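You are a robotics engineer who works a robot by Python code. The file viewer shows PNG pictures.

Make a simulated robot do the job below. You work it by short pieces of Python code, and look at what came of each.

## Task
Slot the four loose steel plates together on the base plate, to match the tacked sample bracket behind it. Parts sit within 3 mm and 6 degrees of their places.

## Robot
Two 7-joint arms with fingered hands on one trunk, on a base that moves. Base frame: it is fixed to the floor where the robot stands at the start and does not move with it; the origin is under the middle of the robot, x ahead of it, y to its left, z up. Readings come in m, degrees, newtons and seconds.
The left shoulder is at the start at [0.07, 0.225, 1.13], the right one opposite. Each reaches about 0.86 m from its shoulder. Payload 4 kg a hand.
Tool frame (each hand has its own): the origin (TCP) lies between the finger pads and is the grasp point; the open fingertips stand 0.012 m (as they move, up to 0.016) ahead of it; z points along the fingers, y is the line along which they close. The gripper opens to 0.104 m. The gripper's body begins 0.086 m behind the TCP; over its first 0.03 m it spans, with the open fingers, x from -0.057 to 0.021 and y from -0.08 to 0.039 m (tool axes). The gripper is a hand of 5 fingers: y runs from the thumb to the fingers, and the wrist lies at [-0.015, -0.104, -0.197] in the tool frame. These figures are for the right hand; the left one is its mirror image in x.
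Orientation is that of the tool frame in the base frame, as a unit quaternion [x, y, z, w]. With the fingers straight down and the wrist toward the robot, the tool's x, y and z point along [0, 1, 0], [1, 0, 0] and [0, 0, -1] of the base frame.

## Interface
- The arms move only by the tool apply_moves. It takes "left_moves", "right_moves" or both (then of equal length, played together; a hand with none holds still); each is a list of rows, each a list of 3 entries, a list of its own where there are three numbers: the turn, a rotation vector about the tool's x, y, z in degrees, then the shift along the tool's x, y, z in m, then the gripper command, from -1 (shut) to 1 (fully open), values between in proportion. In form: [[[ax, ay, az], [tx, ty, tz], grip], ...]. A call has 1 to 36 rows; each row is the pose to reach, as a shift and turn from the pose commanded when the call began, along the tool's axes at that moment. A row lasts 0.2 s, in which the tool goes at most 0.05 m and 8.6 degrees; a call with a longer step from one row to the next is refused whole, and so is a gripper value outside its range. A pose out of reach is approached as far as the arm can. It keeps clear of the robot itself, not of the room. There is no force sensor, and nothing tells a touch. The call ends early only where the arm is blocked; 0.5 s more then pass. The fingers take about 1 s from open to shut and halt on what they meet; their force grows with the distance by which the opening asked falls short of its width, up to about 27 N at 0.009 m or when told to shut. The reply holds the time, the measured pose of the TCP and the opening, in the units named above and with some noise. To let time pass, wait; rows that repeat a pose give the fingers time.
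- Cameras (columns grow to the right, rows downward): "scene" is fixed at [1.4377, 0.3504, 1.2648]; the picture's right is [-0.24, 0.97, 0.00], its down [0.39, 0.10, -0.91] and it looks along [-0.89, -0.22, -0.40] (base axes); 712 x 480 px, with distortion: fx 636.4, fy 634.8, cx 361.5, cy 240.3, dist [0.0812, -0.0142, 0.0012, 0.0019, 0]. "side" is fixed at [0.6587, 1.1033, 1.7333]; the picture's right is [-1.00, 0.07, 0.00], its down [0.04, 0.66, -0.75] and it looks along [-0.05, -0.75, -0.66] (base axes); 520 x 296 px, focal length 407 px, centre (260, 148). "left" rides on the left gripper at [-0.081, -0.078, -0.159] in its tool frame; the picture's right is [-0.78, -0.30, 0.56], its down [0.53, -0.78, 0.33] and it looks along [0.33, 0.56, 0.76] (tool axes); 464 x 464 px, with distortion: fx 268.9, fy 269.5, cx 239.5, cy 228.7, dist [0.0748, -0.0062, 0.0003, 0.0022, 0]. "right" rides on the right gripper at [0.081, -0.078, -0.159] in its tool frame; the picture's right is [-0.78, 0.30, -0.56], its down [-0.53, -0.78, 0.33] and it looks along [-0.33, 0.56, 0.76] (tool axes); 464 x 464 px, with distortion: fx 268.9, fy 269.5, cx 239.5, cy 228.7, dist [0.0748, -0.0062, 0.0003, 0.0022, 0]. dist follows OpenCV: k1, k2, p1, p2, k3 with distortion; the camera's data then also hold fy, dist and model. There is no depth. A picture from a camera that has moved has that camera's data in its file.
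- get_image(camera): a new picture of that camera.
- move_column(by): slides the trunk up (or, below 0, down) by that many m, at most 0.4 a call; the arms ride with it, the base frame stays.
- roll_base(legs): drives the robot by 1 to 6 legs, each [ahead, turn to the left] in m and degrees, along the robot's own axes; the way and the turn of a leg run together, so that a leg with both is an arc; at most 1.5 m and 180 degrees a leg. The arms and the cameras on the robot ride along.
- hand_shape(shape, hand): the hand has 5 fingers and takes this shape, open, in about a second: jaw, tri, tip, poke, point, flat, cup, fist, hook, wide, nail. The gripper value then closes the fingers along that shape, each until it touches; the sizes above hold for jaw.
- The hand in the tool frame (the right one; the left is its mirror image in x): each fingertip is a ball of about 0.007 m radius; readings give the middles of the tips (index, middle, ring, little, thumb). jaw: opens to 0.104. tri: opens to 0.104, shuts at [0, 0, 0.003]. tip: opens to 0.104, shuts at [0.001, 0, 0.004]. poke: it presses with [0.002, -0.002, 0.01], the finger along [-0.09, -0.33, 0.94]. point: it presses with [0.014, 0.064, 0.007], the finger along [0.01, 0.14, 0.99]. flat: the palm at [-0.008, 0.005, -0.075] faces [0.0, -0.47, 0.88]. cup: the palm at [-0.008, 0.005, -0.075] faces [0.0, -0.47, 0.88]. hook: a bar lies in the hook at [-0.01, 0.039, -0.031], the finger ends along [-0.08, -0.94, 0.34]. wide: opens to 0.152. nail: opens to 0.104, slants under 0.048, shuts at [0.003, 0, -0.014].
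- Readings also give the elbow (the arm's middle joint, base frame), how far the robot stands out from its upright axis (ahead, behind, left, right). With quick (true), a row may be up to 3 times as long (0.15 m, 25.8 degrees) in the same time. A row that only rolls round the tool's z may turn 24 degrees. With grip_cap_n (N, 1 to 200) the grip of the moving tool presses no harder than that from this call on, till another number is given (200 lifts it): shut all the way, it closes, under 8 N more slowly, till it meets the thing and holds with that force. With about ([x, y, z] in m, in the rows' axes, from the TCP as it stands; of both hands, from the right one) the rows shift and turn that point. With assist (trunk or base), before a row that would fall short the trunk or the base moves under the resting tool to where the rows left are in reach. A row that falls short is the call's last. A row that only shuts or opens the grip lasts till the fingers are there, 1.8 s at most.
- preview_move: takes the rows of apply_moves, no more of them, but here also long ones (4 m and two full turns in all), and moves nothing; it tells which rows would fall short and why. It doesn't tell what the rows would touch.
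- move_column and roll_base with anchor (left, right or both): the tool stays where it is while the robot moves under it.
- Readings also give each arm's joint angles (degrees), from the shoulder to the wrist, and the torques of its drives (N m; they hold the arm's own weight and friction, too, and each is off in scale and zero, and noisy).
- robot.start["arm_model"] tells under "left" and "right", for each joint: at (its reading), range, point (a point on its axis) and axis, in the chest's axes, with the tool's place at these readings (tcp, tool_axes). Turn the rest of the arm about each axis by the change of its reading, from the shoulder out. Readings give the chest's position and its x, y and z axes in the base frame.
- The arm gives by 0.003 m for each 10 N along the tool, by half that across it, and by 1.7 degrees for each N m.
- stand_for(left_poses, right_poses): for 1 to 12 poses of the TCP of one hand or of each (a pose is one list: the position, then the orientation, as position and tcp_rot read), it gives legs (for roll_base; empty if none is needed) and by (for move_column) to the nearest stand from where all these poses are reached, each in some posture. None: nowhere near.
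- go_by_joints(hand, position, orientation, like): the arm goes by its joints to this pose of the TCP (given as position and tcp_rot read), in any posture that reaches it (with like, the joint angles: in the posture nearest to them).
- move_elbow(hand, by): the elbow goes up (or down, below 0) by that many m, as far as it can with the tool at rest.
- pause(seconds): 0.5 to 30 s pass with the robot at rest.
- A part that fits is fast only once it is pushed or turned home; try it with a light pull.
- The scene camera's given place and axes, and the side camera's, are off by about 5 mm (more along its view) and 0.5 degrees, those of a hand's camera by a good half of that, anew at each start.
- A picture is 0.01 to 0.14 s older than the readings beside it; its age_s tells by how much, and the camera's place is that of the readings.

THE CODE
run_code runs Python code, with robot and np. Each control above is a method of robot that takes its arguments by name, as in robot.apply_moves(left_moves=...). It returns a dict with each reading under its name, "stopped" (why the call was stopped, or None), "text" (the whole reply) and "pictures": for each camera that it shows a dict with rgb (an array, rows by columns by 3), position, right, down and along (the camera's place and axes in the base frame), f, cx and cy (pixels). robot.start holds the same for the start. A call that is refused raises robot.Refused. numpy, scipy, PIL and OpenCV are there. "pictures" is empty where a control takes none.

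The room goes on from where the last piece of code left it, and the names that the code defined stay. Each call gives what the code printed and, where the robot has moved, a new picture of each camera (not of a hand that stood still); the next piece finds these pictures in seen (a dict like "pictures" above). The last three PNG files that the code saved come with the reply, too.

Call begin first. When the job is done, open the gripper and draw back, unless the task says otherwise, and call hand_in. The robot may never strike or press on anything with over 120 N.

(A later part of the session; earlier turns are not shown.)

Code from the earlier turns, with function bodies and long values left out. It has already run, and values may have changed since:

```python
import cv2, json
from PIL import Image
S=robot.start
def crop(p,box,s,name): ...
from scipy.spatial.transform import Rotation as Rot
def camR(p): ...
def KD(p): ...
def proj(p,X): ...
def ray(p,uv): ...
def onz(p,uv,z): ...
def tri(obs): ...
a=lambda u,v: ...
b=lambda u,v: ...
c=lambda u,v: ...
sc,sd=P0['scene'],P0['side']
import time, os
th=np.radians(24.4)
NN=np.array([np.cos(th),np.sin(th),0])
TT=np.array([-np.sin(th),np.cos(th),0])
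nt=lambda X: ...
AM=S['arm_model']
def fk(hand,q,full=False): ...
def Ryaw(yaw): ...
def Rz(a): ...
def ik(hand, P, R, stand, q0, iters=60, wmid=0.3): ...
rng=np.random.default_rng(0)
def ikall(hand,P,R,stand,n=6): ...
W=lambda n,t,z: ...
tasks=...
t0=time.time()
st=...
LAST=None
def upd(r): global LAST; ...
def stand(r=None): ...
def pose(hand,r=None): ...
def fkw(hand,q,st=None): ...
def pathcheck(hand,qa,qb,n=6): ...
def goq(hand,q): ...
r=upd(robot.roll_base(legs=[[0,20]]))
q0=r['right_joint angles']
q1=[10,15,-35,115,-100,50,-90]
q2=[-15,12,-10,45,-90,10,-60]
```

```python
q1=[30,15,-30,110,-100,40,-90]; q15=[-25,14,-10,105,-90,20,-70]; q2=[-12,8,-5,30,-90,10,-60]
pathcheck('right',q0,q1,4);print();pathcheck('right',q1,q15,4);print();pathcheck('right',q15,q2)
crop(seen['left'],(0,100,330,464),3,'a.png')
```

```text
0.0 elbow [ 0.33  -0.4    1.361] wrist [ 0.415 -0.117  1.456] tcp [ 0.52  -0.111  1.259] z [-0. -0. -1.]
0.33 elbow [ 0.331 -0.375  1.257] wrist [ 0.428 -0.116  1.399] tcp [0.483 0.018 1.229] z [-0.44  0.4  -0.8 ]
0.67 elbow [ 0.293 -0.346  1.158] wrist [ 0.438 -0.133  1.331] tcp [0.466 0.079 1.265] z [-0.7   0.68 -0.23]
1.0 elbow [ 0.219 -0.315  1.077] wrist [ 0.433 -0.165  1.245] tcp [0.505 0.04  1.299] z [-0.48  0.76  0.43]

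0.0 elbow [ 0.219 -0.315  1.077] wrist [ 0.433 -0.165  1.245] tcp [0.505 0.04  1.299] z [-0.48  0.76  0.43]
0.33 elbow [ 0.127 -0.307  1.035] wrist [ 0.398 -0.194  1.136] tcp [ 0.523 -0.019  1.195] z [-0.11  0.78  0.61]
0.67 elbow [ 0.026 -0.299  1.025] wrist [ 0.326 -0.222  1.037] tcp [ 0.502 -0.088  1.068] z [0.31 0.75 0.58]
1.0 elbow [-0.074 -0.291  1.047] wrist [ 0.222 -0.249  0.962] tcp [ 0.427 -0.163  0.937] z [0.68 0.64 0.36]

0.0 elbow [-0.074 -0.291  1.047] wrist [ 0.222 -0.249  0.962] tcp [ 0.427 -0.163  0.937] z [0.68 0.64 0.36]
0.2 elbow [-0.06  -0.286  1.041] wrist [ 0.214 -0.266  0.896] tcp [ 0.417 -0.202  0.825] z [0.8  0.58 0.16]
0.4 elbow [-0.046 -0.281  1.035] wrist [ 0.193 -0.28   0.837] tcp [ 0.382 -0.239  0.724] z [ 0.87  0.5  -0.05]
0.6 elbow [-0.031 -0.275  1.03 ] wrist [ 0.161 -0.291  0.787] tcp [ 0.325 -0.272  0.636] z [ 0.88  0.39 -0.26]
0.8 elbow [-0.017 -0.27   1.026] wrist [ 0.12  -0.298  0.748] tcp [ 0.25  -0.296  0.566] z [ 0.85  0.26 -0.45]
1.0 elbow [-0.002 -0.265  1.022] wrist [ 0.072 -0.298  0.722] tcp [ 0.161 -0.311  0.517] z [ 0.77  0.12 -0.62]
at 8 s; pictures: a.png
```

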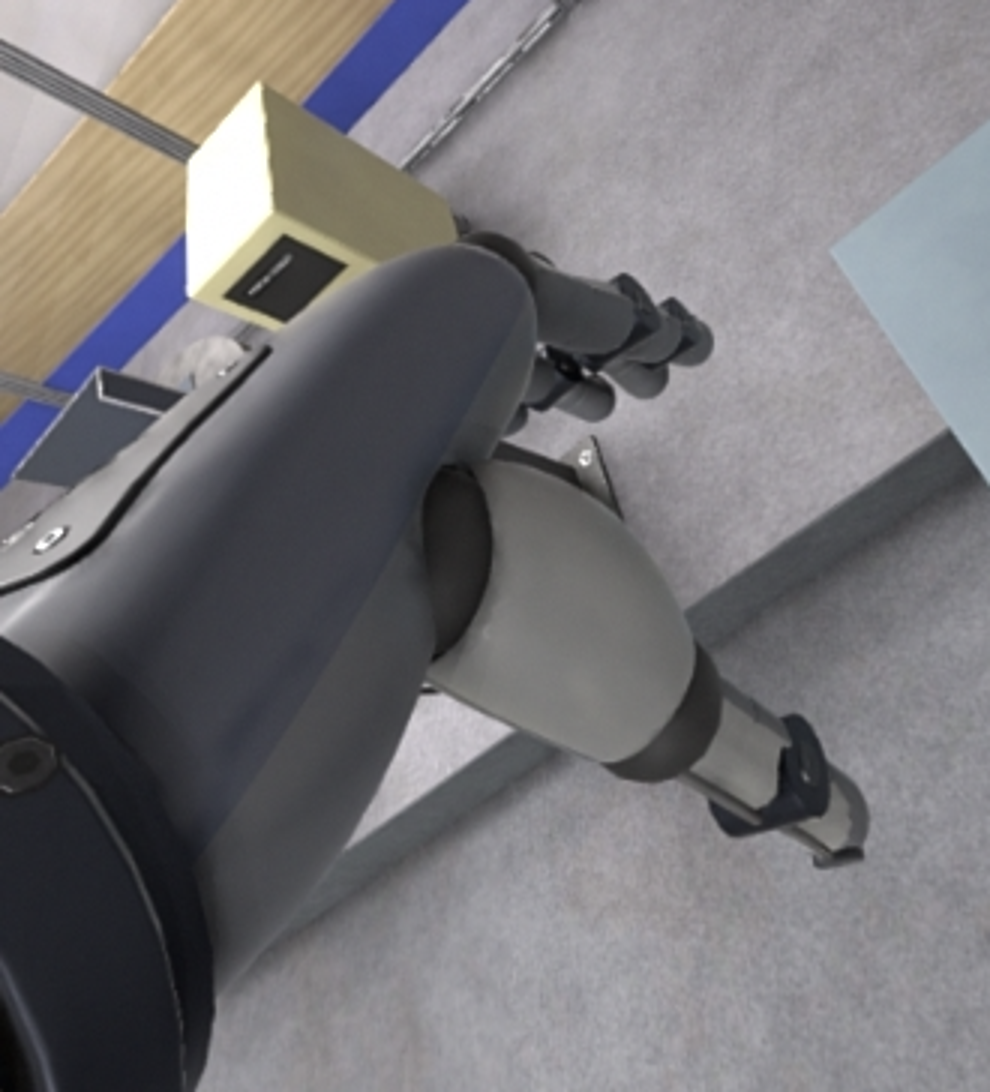

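```python
pl=seen['left']
for uv in [(316,244),(325,266),(232,304),(130,375)]: print(nt(onz(pl,uv,0.0)))
q2=[-22,8,-10,30,-90,10,-60]
for q in (q1,q15,q2):
    r=goq('right',q); print(r['right_joint angles'],nt(np.array(r['right_position'])),nt(np.array(r['right_elbow'])))
print(r['text'])
```

```text
[1.1588 0.3816 0.    ]
[ 1.0194  0.4101 -0.    ]
[1.1515 1.0525 0.    ]
[1.1659 2.0833 0.    ]
Traceback (most recent call last):
  File "code9", line 6, in <module>
    r=goq('right',q); print(r['right_joint angles'],nt(np.array(r['right_position'])),nt(np.array(r['right_elbow'])))
  File "code7", line 20, in goq
    p,r,_=fkw(hand,q); return upd(robot.go_by_joints(hand=hand,position=list(p),orientation=list(Rot.from_matrix(r).as_quat()),like=[float(x) for x in q]))
                                  ~~~~~~~~~~~~~~~~~~^^^^^^^^^^^^^^^^^^^^^^^^^^^^^^^^^^^^^^^^^^^^^^^^^^^^^^^^^^^^^^^^^^^^^^^^^^^^^^^^^^^^^^^^^^^^^^^^^^^^^^
Refused: it found no way there; nothing moved
at 8 s; pictures: scene, side
```

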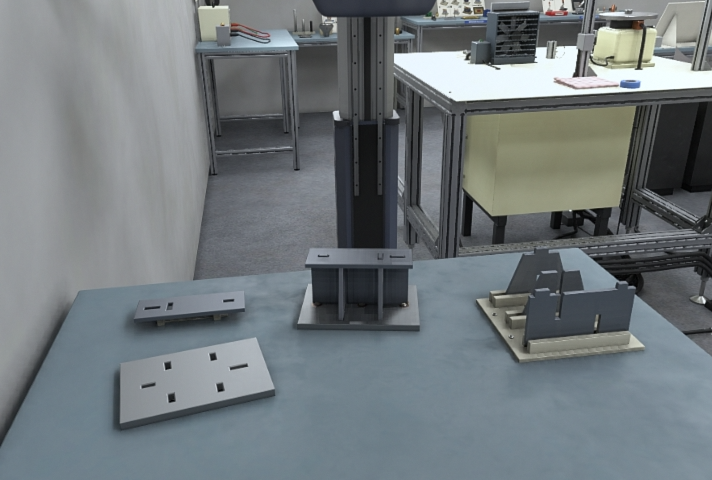

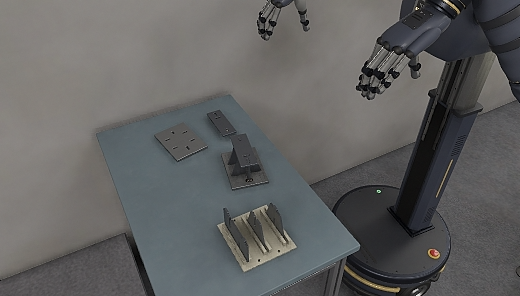

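```python
q1=[35,25,-20,105,-100,60,-100]
pathcheck('right',q0,q1,4)
try:
    r=goq('right',q1); print(r['right_joint angles'],nt(np.array(r['right_position'])),nt(np.array(r['right_elbow'])))
except robot.Refused as e: print(e)
```

```text
0.0 elbow [ 0.33  -0.4    1.361] wrist [ 0.415 -0.117  1.456] tcp [ 0.52  -0.111  1.259] z [-0. -0. -1.]
0.33 elbow [ 0.324 -0.392  1.269] wrist [ 0.44  -0.148  1.422] tcp [ 0.507 -0.036  1.241] z [-0.37  0.36 -0.86]
0.67 elbow [ 0.289 -0.383  1.182] wrist [ 0.462 -0.202  1.366] tcp [ 0.515 -0.015  1.254] z [-0.58  0.67 -0.46]
1.0 elbow [ 0.227 -0.373  1.11 ] wrist [ 0.464 -0.272  1.283] tcp [ 0.549 -0.067  1.257] z [-0.48  0.88  0.03]
[57.5, 47.2, -58.7, 105.4, -78.3, 28.8, -99.8] [ 0.5495 -0.0664  1.2568] [ 0.2374 -0.4766  1.225 ]
at 10 s; pictures: scene, right, side
```

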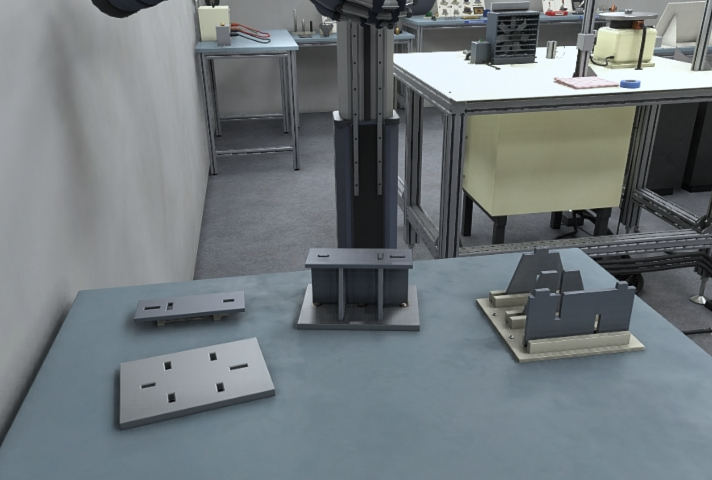

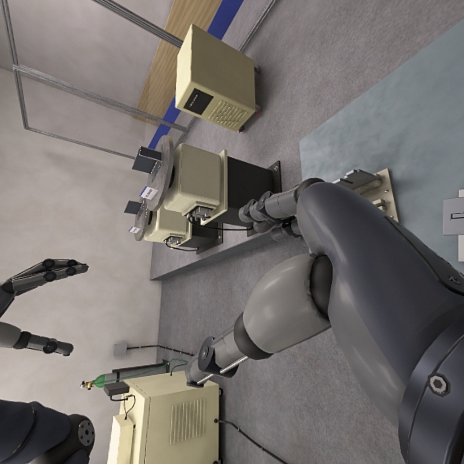

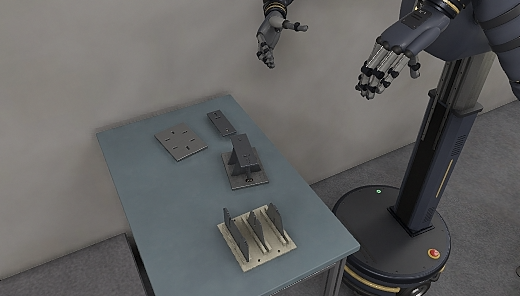

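```python
for z in (0.75,0.9): print(z,onz(sc,(455,102),z),onz(sc,(712,88),z),onz(sc,(395,65),z))
print(onz(sc,(497,240),0),onz(sc,(402,228),0))
r=upd(robot.move_elbow(hand='right',by=-0.2)); print(r['right_joint angles'],nt(np.array(r['right_position'])),nt(np.array(r['right_elbow'])))
```

```text
0.75 [-1.088   0.0917  0.75  ] [-1.573   1.0903  0.75  ] [-1.965  -0.3247  0.75  ]
0.9 [-0.3521  0.1671  0.9   ] [-0.6957  0.8747  0.9   ] [-0.9735 -0.128   0.9   ]
[-1.5082  0.294   0.    ] [-1.5453 -0.1858  0.    ]
[30.6, 0.8, 0.7, 105.4, -116.5, 83.9, -108.1] [ 0.5498 -0.0663  1.2572] [ 0.2335 -0.2526  1.0737]
at 12 s; pictures: scene, side
```

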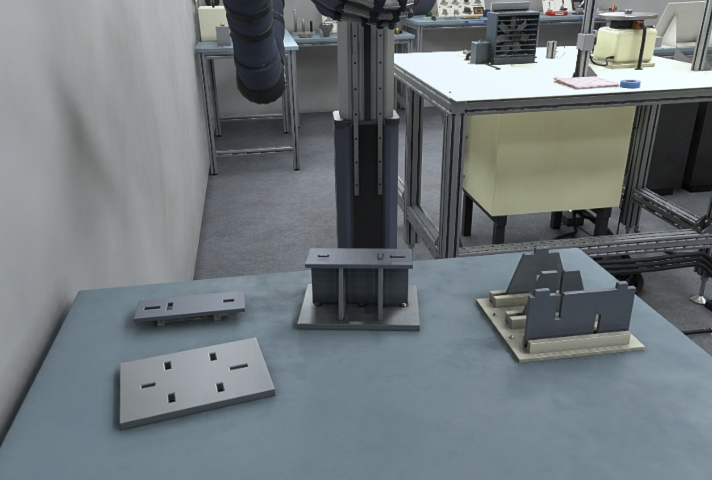

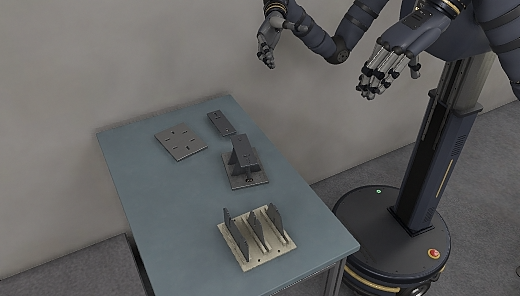

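```python
from scipy.spatial.transform import Slerp
GR={'left':1.0,'right':1.0}
def rel(hand,dP=(0,0,0),dR=None,n=None,grip=None,step=0.03,astep=6,hold=0,**kw):
    """shift (world axes) and turn (world matrix) from the commanded pose"""
    P,R=pose(hand); dP=np.array(dP,float)
    rv=np.zeros(3) if dR is None else R.T@Rot.from_matrix(dR).as_rotvec(degrees=True)
    t=R.T@dP
    if grip is not None: GR[hand]=grip
    n=n or max(1,int(np.ceil(max(np.linalg.norm(t)/step,np.linalg.norm(rv)/astep))))
    assert n+hold<=36
    rows=[[list(map(float,rv*s)),list(map(float,t*s)),float(GR[hand])] for s in list(np.arange(1,n+1)/n)+[1]*hold]
    return upd(robot.apply_moves(**{hand+'_moves':rows},**kw))
def goto(hand,P,R=None,**kw):
    p,r=pose(hand); return rel(hand,np.array(P)-p,None if R is None else R@r.T,**kw)
def info(hand='left'):
    p,R=pose(hand); print(hand,'p',p,'nt',nt(p)[:2],'yaw %.1f'%np.degrees(np.arctan2(R[1,1],R[0,1])),'z',R[:,2].round(3),'q',LAST[hand+'_joint angles'],'elb',nt(np.array(LAST[hand+'_elbow'])).round(2),'w',LAST[hand+'_grip_width'])
qa=np.array(LAST['right_joint angles']); q15=np.array([-25,10,0,105,-100,30,-80]); q2=np.array([-22,8,-5,35,-90,10,-60])
for A,B in ((qa,q15),(q15,q2)):
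  for s in (0.25,0.5,0.75,1):
    p,R,_=fkw('right',A*(1-s)+B*s); r=goto('right',p,R); info('right')
    if r['stopped'] or nt(np.array(r['right_elbow']))[1]<-0.43: break
  else: continue
  break
```

```text
right p [0.5298 0.15   1.1796] nt [ 0.5444 -0.0823] yaw 29.3 z [-0.299  0.921  0.249] q [16.1, 8.6, -4.6, 105.9, -109.2, 64.2, -98.7] elb [ 0.16 -0.29  1.04] w 0.1039
right p [0.5287 0.1191 1.1013] nt [ 0.5307 -0.1099] yaw 30.1 z [-0.034  0.926  0.376] q [3.2, 12.9, -7.1, 105.8, -105.5, 48.4, -90.4] elb [ 0.08 -0.3   1.03] w 0.1039
right p [0.5088 0.0694 1.0143] nt [ 0.492 -0.147] yaw 35.7 z [0.267 0.877 0.399] q [-11.0, 12.5, -5.1, 105.5, -103.0, 37.9, -84.3] elb [-0.   -0.3   1.03] w 0.1039
right p [ 0.4745 -0.0024  0.9351] nt [ 0.4311 -0.1982] yaw 48.5 z [0.568 0.758 0.322] q [-24.9, 11.9, -2.1, 105.2, -99.7, 27.6, -78.5] elb [-0.07 -0.29  1.05] w 0.1039
right p [ 0.4513 -0.0422  0.7981] nt [ 0.3936 -0.2249] yaw 105.5 z [0.748 0.657 0.089] q [-24.4, 13.8, -7.1, 88.4, -95.9, 19.2, -72.0] elb [-0.07 -0.29  1.05] w 0.1039
right p [ 0.3897 -0.0992  0.6759] nt [ 0.3139 -0.2513] yaw 152.8 z [ 0.833  0.519 -0.19 ] q [-23.8, 12.6, -8.7, 70.8, -91.8, 15.4, -67.7] elb [-0.07 -0.29  1.04] w 0.1039
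right p [ 0.2949 -0.1695  0.5774] nt [ 0.1985 -0.2762] yaw 164.9 z [ 0.824  0.336 -0.456] q [-23.1, 9.7, -7.2, 52.7, -87.4, 12.9, -67.1] elb [-0.06 -0.27  1.04] w 0.1039
right p [ 0.1786 -0.24    0.5216] nt [ 0.0635 -0.2923] yaw 169.8 z [ 0.715  0.112 -0.69 ] q [-23.1, 9.1, -10.6, 37.8, -96.5, 7.4, -48.2] elb [-0.06 -0.27  1.04] w 0.1039
at 24 s; pictures: scene, right, side
```

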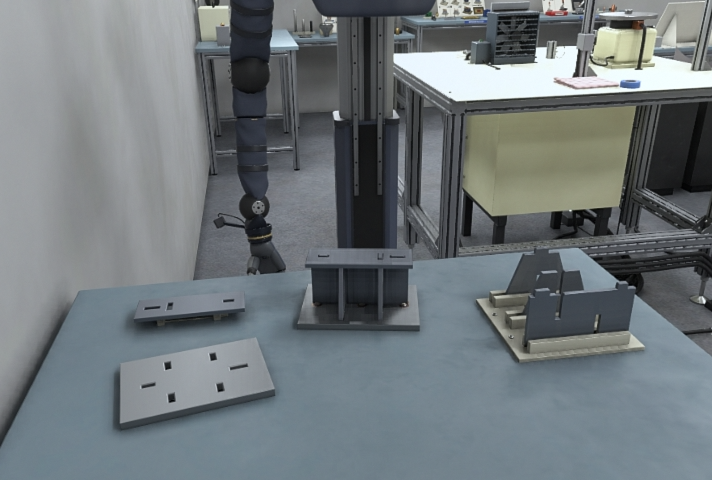

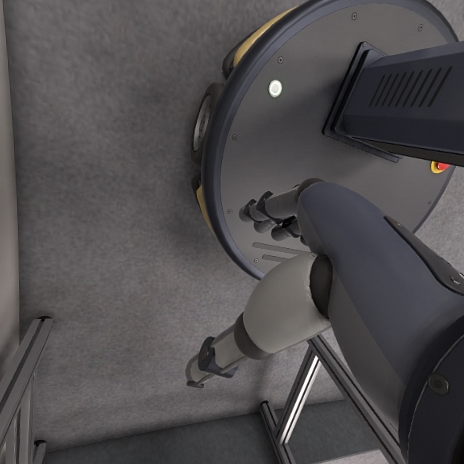

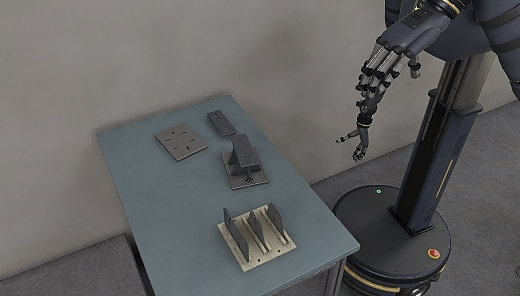

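```python
def drive(x,y,h):
    x0,y0,h0=LAST['robot x, y, heading']; a=np.degrees(np.arctan2(y-y0,x-x0)); d=np.hypot(x-x0,y-y0)
    return upd(robot.roll_base(legs=[[0,float(a-h0)],[float(d),0],[0,float(h-a)]]))
tg=W(0.32,-0.12,0)
r=drive(tg[0],tg[1],-12); print(r['text']); info();info('right')
```

```text
time: 28.2
left_position: [0.9253, 0.2088, 1.3348]
left_tcp_rot: [0.785, 0.62, 0.001, -0.001]
left_grip_width: 0.1035
left_shape: jaw
left_fingertips: [[-0.0061, 0.0583, 0.003], [0.0117, 0.0588, 0.0039], [0.0282, 0.0598, 0.0001], [0.0432, 0.0574, -0.0195], [-0.0003, -0.0591, 0.0022]]
left_joint angles: [71.5, 53.5, -27.4, 108.6, 64.7, -110.1, 33.4]
left_joint torques: [12.34, 2.41, 5.55, 0.79, -0.43, 0.49, 0.24]
left_elbow: [0.7224, 0.4245, 1.3003]
right_position: [0.3656, -0.2846, 0.5221]
right_tcp_rot: [-0.408, 0.825, -0.301, 0.251]
right_grip_width: 0.1039
right_shape: jaw
right_fingertips: [[0.0052, 0.0583, 0.0033], [-0.0113, 0.0588, 0.0039], [-0.0279, 0.0592, -0.0003], [-0.0431, 0.0568, -0.0193], [-0.0001, -0.0589, 0.0019]]
right_joint angles: [-23.0, 9.3, -10.9, 37.7, -97.8, 7.4, -46.4]
right_joint torques: [-3.59, 1.87, -0.93, 1.45, 0.11, -0.14, 0.12]
right_elbow: [0.2446, -0.2439, 1.0419]
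trunk travel left (down, up): [-0.843, 0.097]
robot x, y, heading: [0.3467, 0.015, -13.2]
stands out: [0.594, 0.27, 0.565, 0.335]
chest position: [0.3477, 0.0144, 1.3488]
chest axes: [[0.9732, -0.23, 0.0], [0.23, 0.9732, 0.0005], [-0.0001, -0.0004, 1.0]]
left p [0.9253 0.2088 1.3348] nt [ 0.9289 -0.1921] yaw -13.4 z [ 0.     0.003 -1.   ] q [71.5, 53.5, -27.4, 108.6, 64.7, -110.1, 33.4] elb [0.83 0.09 1.3 ] w 0.1035
right p [ 0.3656 -0.2846  0.5221] nt [ 0.2154 -0.4102] yaw 137.0 z [ 0.659 -0.292 -0.693] q [-23.0, 9.3, -10.9, 37.7, -97.8, 7.4, -46.4] elb [ 0.12 -0.32  1.04] w 0.1039
at 28 s; pictures: scene, right, left, side
```

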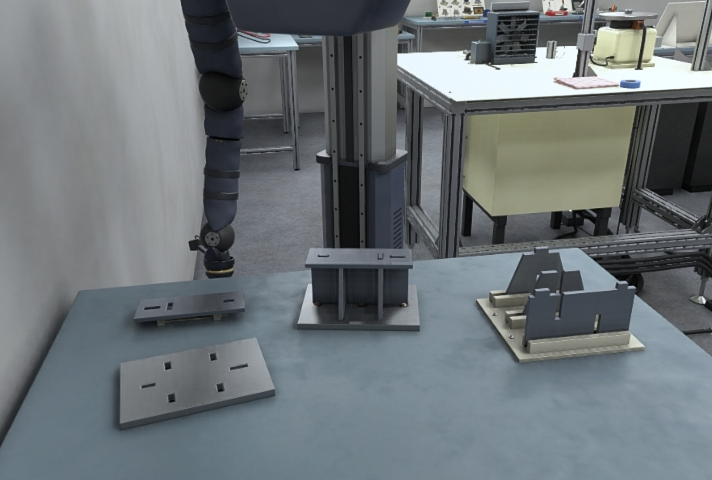

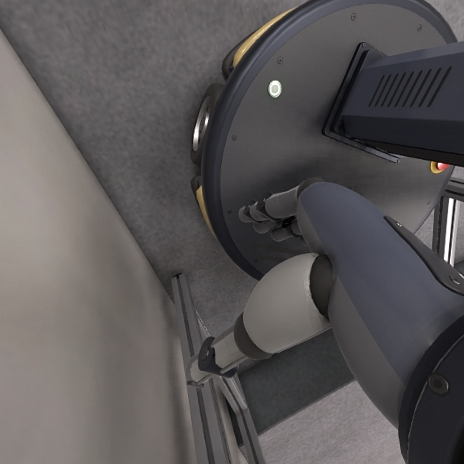

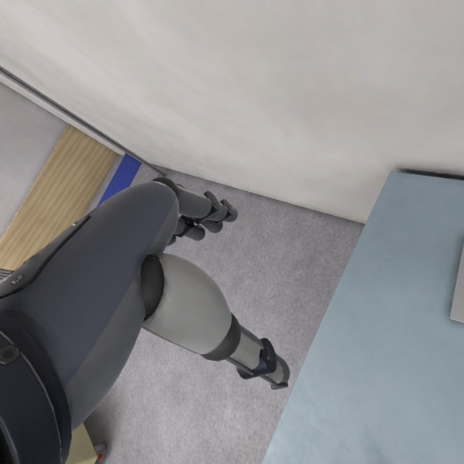

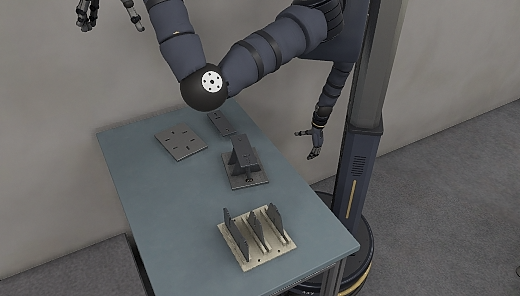

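```python
VIEWS={}
def snap(cam,name=None,n=6):
    L=[]
    for i in range(n):
        p=robot.get_image(camera=cam)['pictures'][cam]; L.append(p['rgb'].astype(np.float32))
    p=dict(p); p['rgb']=np.mean(L,0); p['cam']=cam
    for k in ('position','right','down','along'): p[k]=np.array(p[k],float)
    p['tcp']=pose('left'); p['q']=LAST['left_joint angles']; p['tips']=np.array(LAST['left_fingertips']); p['stand']=stand()
    if name: VIEWS[name]=p
    return p
def sheet(ps,name,s=1.5,cols=3):
    ims=[cv2.resize(np.clip(p['rgb'],0,255).astype('uint8'),None,fx=s,fy=s,interpolation=cv2.INTER_CUBIC) for p in ps]
    while len(ims)%cols: ims.append(ims[0]*0)
    Image.fromarray(np.vstack([np.hstack(ims[i:i+cols]) for i in range(0,len(ims),cols)])).save(name)
BC=np.array([0.865,-0.004,0.81])
goto('left',BC+[0,0,0.17],Ryaw(-13)); info(); snap('left','b0')
goto('left',BC+[0,0,0.12],Ryaw(33.5)); info(); snap('left','b1')
goto('left',BC+[0,0,0.13],Ryaw(-56.5)); info(); snap('left','b2')
sheet([VIEWS[k] for k in ('b0','b1','b2')],'a.png')
for k in ('b0','b1','b2'):
    p=VIEWS[k];P,R=p['tcp']; print(R.T@(p['position']-P),R.T@p['right'],R.T@p['along'])
```

```text
left p [ 0.865  -0.0043  0.9808] nt [ 0.786  -0.3613] yaw -12.8 z [ 0.002  0.001 -1.   ] q [40.6, 32.9, -63.1, 112.3, 17.5, -84.3, 65.1] elb [0.77 0.01 1.13] w 0.1035
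left p [ 0.8664 -0.005   0.9303] nt [ 0.787  -0.3625] yaw 33.4 z [-0.006 -0.006 -1.   ] q [34.7, 15.5, -59.3, 95.5, 0.8, -107.8, 97.2] elb [ 0.71 -0.06  1.09] w 0.1035
left p [ 0.8653 -0.004   0.9406] nt [ 0.7864 -0.3611] yaw -56.8 z [ 0.007  0.004 -1.   ] q [48.6, 42.8, -74.5, 103.3, 45.8, -48.1, 20.0] elb [0.8  0.05 1.18] w 0.1035
[-0.0804 -0.0801 -0.1602] [-0.7765 -0.2989  0.5546] [0.3321 0.5536 0.7636]
[-0.0794 -0.0785 -0.1598] [-0.777  -0.2959  0.5556] [0.332  0.5571 0.7612]
[-0.0812 -0.0803 -0.1599] [-0.777  -0.2958  0.5558] [0.3344 0.5541 0.7624]
at 37 s; pictures: scene, left, side
```

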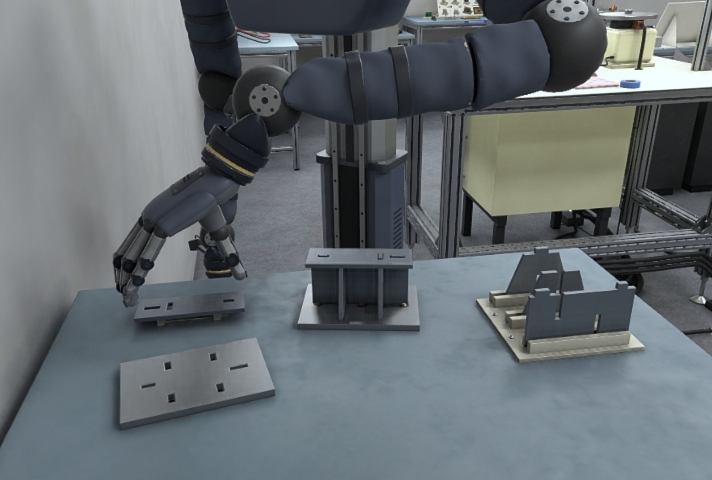

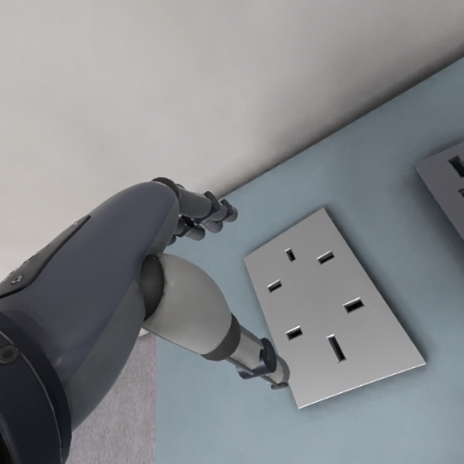

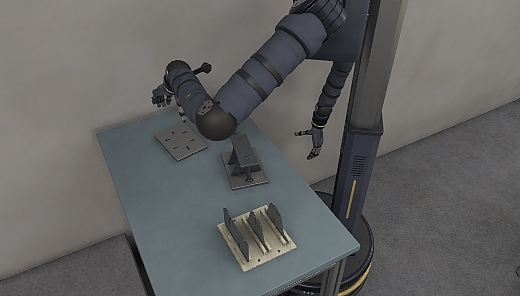

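View /workdir/runs/start0/a.png

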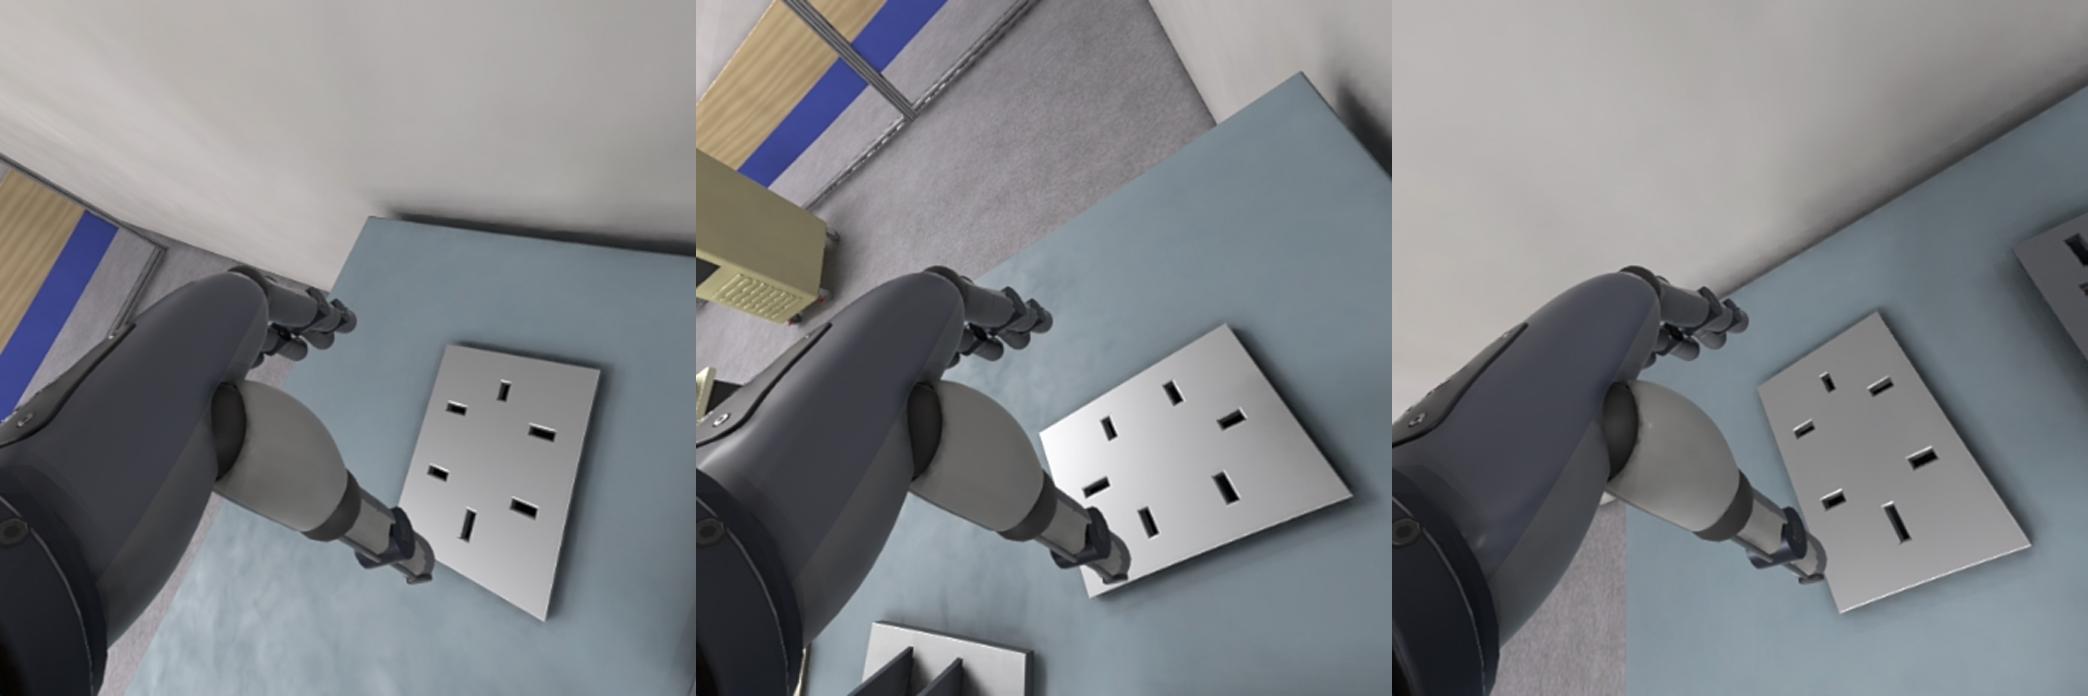

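```python
goto('left',BC+[0.02,0.02,0.07],Ryaw(-30)); info(); snap('left','b3')
goto('left',BC+[0.0,0.04,0.07],Ryaw(15)); info(); snap('left','b4')
goto('left',BC+[0.0,0.0,0.15],Ryaw(-20))
TC=np.array([0.7225,-0.0845,0.82])
goto('left',TC+[0.06,0.03,0.12],Ryaw(-40)); info(); snap('left','t0')
goto('left',TC+[0.04,0.0,0.11],Ryaw(-90)); info(); snap('left','t1')
goto('left',[0.72,0.17,1.0],Ryaw(-70)); info(); snap('left','s0')
goto('left',[0.72,0.2,0.98],Ryaw(-15)); info(); snap('left','s1')
sheet([VIEWS[k] for k in ('b3','b4','t0','t1','s0','s1')],'v.png',s=1.4)
```

```text
left p [0.8846 0.0165 0.8787] nt [ 0.8124 -0.3504] yaw -29.7 z [-0.002 -0.008 -1.   ] q [36.0, 37.5, -67.3, 97.5, 20.9, -54.0, 48.7] elb [0.76 0.05 1.13] w 0.1035
left p [0.8644 0.0334 0.88  ] nt [ 0.801  -0.3267] yaw 15.2 z [-0.004  0.005 -1.   ] q [28.0, 26.2, -60.1, 99.6, 0.2, -89.0, 85.3] elb [0.72 0.01 1.09] w 0.1035
left p [ 0.7836 -0.0553  0.9382] nt [ 0.6908 -0.3741] yaw -39.9 z [-0.002 -0.001 -1.   ] q [35.9, 32.0, -70.1, 115.2, 17.5, -70.6, 48.8] elb [0.75 0.02 1.12] w 0.1035
left p [ 0.7622 -0.0839  0.93  ] nt [ 0.6595 -0.3913] yaw -90.1 z [-0.002  0.004 -1.   ] q [52.1, 33.0, -83.2, 103.6, 61.2, -47.0, -8.5] elb [ 0.8  -0.01  1.18] w 0.1035
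left p [0.7184 0.1722 0.9994] nt [ 0.7254 -0.14  ] yaw -70.0 z [ 0.005 -0.003 -1.   ] q [41.6, 86.8, -77.4, 135.3, 64.2, -30.4, -4.8] elb [0.74 0.25 1.32] w 0.1035
left p [0.7229 0.1971 0.9799] nt [ 0.7398 -0.1191] yaw -20.8 z [-0.004 -0.005 -1.   ] q [30.1, 83.6, -77.9, 143.6, 6.9, -55.4, 79.5] elb [0.74 0.25 1.3 ] w 0.1035
at 50 s; pictures: scene, left, side, v.png
```

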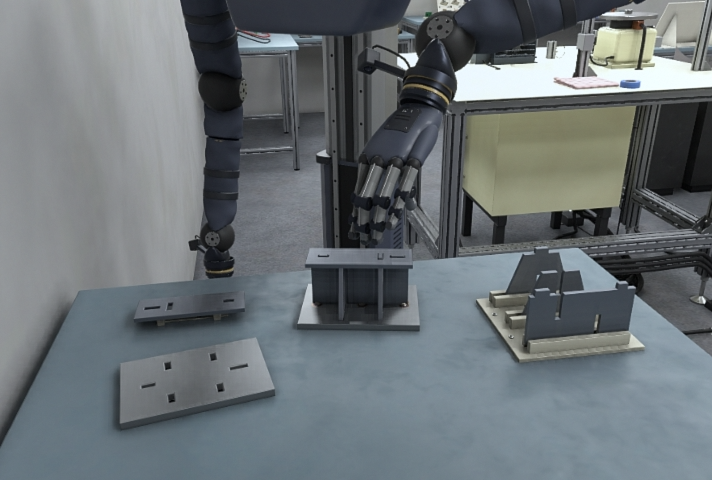

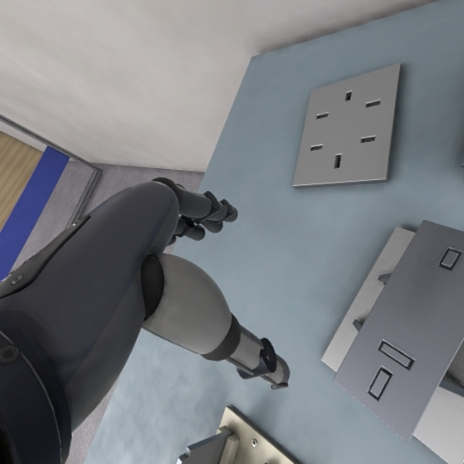

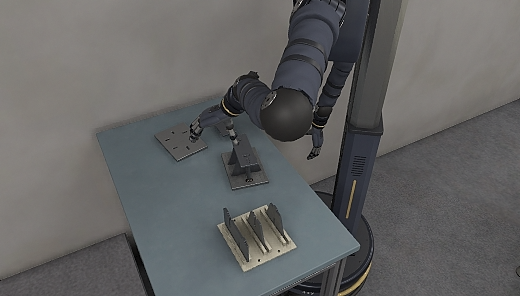

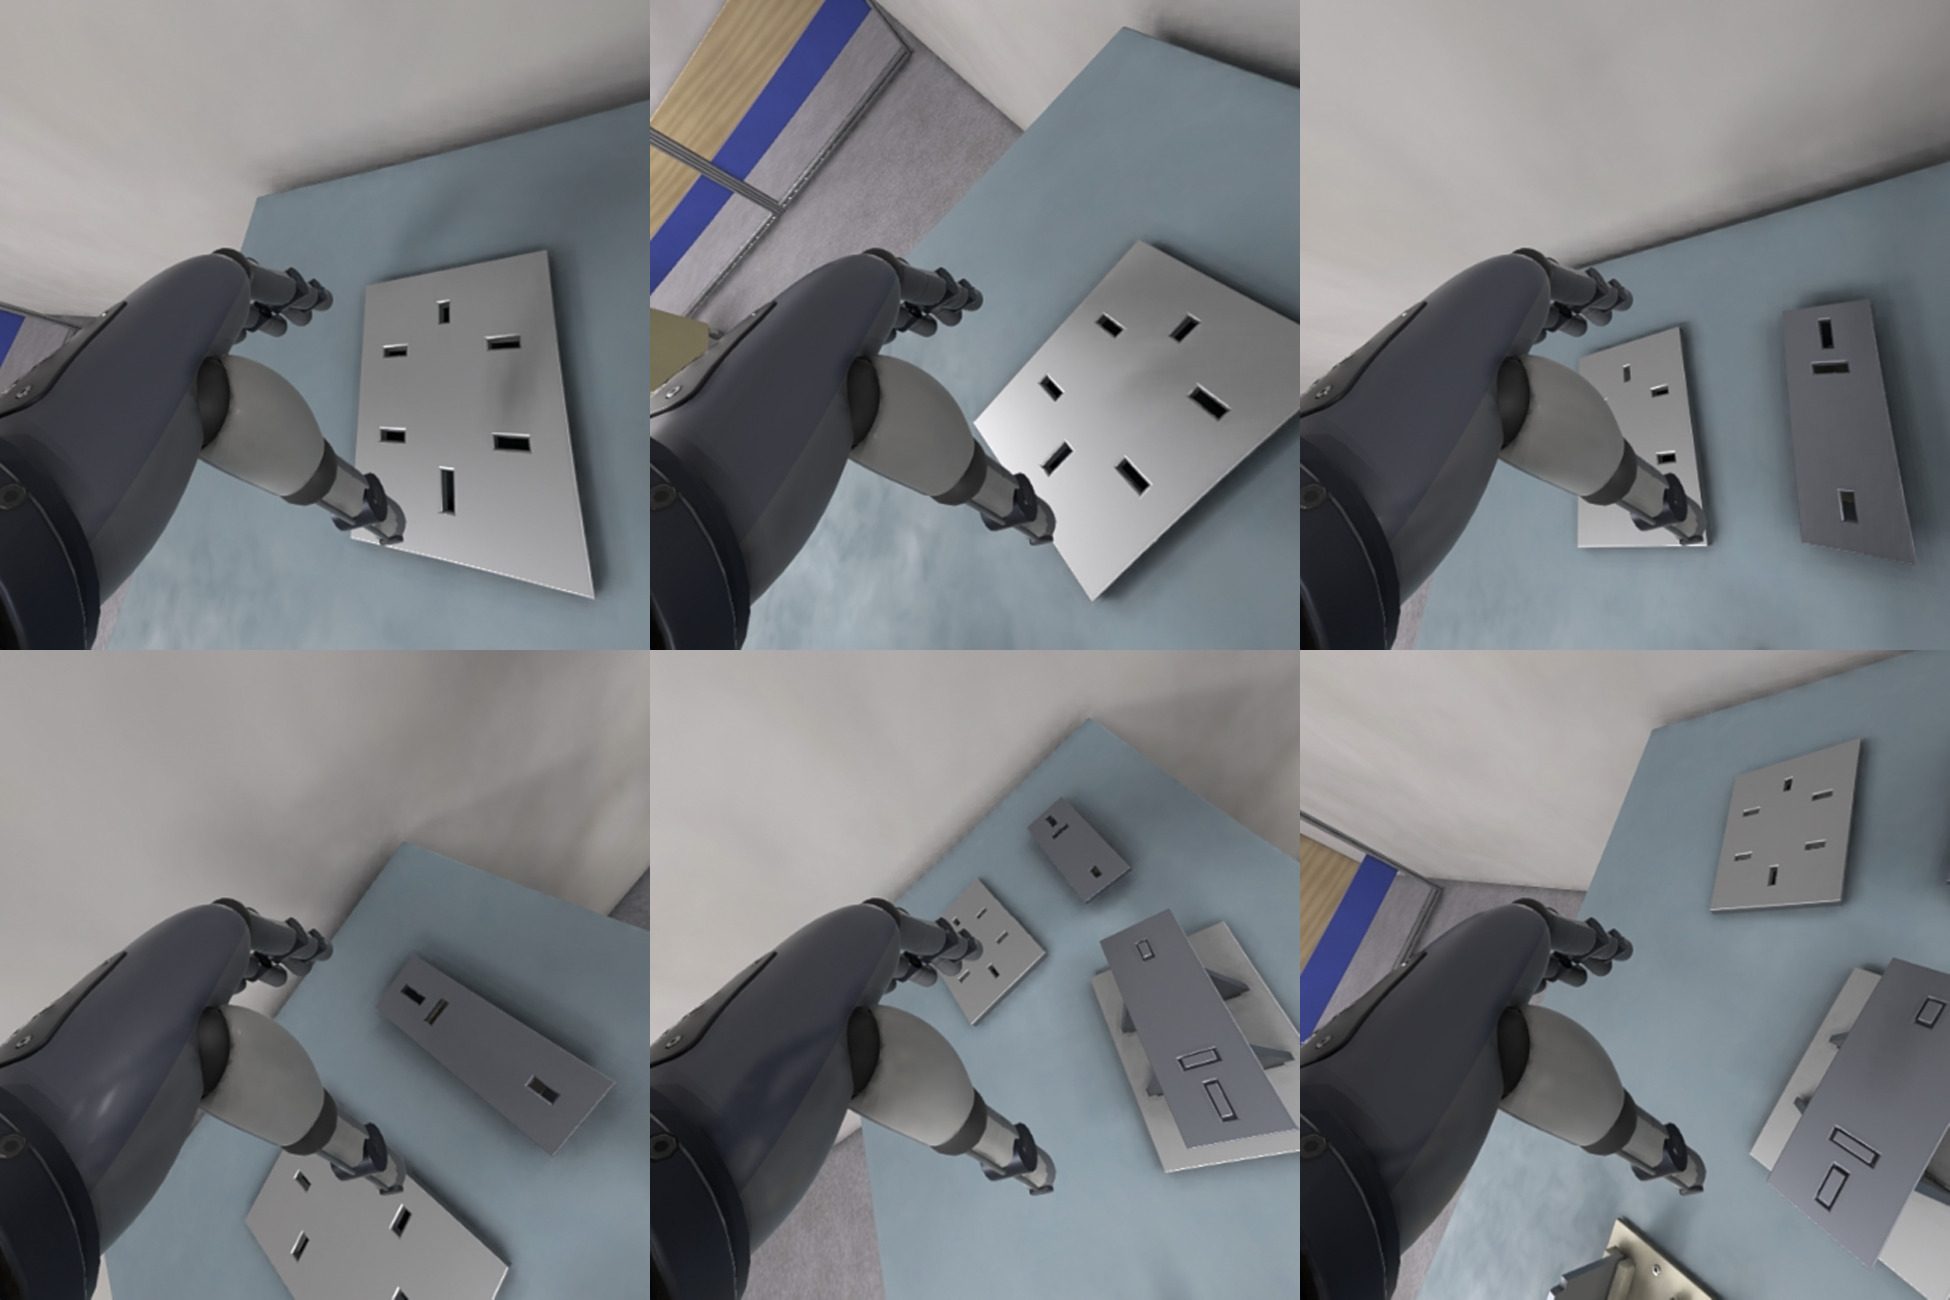

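View /workdir/runs/start0/v.png

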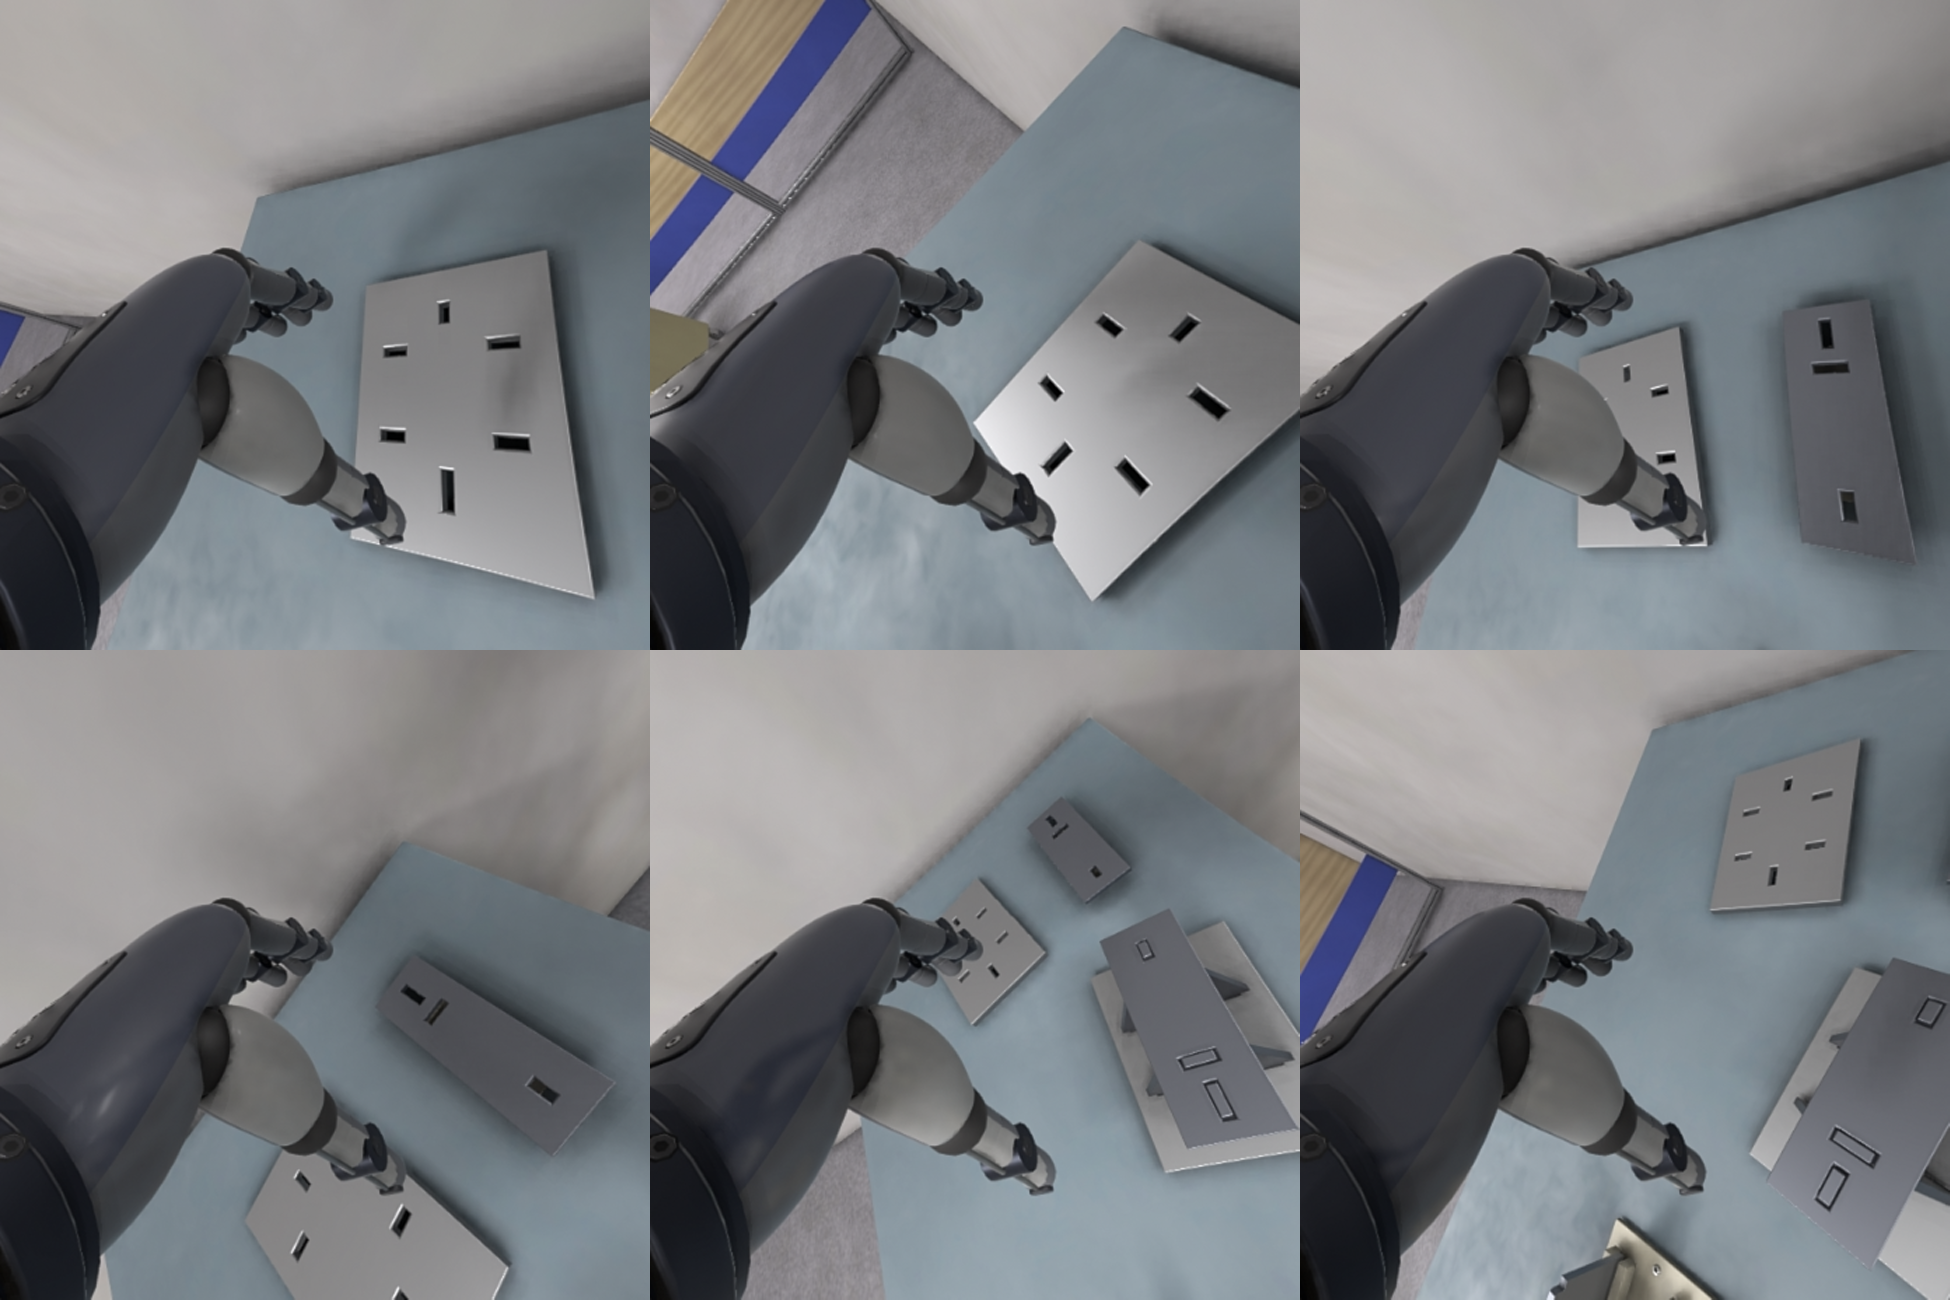

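```python
RC=np.array([0.625,0.417,0.88])
goto('left',RC+[0.12,-0.03,0.09],Ryaw(0)); info()
goto('left',RC+[0.05,0.05,0.08],Ryaw(25)); info(); snap('left','r0')
goto('left',RC+[0.0,0.07,0.07],Ryaw(70)); info(); snap('left','r1')
goto('left',RC+[-0.04,0.03,0.06],Ryaw(115)); info(); snap('left','r2')
goto('left',RC+[-0.05,0.0,0.06],Ryaw(160)); info(); snap('left','r3')
sheet([VIEWS[k] for k in ('r0','r1','r2','r3')],'v1.png',s=1.8,cols=2)
```

```text
left p [0.7447 0.3852 0.9746] nt [0.8373 0.0432] yaw 0.2 z [-0.001  0.001 -1.   ] q [33.0, 106.8, -87.8, 130.1, -1.9, -31.6, 103.2] elb [0.68 0.28 1.41] w 0.1035
left p [0.6735 0.4662 0.9571] nt [0.8059 0.1463] yaw 25.3 z [ 0.004  0.002 -1.   ] q [39.3, 112.4, -107.5, 129.7, -14.6, -40.6, 130.4] elb [0.65 0.3  1.43] w 0.1035
left p [0.6267 0.4882 0.9494] nt [0.7724 0.1857] yaw 70.2 z [-0.002 -0.002 -1.   ] q [43.4, 107.8, -110.3, 133.7, 12.4, -66.8, 150.2] elb [0.66 0.29 1.4 ] w 0.1035
left p [0.5823 0.4481 0.9421] nt [0.7154 0.1675] yaw 114.5 z [-0.007 -0.004 -1.   ] q [92.2, 105.5, -146.1, 134.2, 41.0, -91.8, 172.6] elb [0.65 0.31 1.33] w 0.1035
left p [0.5824 0.4482 0.9421] nt [0.7155 0.1676] yaw 114.4 z [-0.005 -0.005 -1.   ] q [92.2, 105.5, -146.0, 134.2, 41.0, -91.8, 172.5] elb [0.65 0.31 1.33] w 0.1035
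at 58 s; pictures: scene, left, side, v1.png
```

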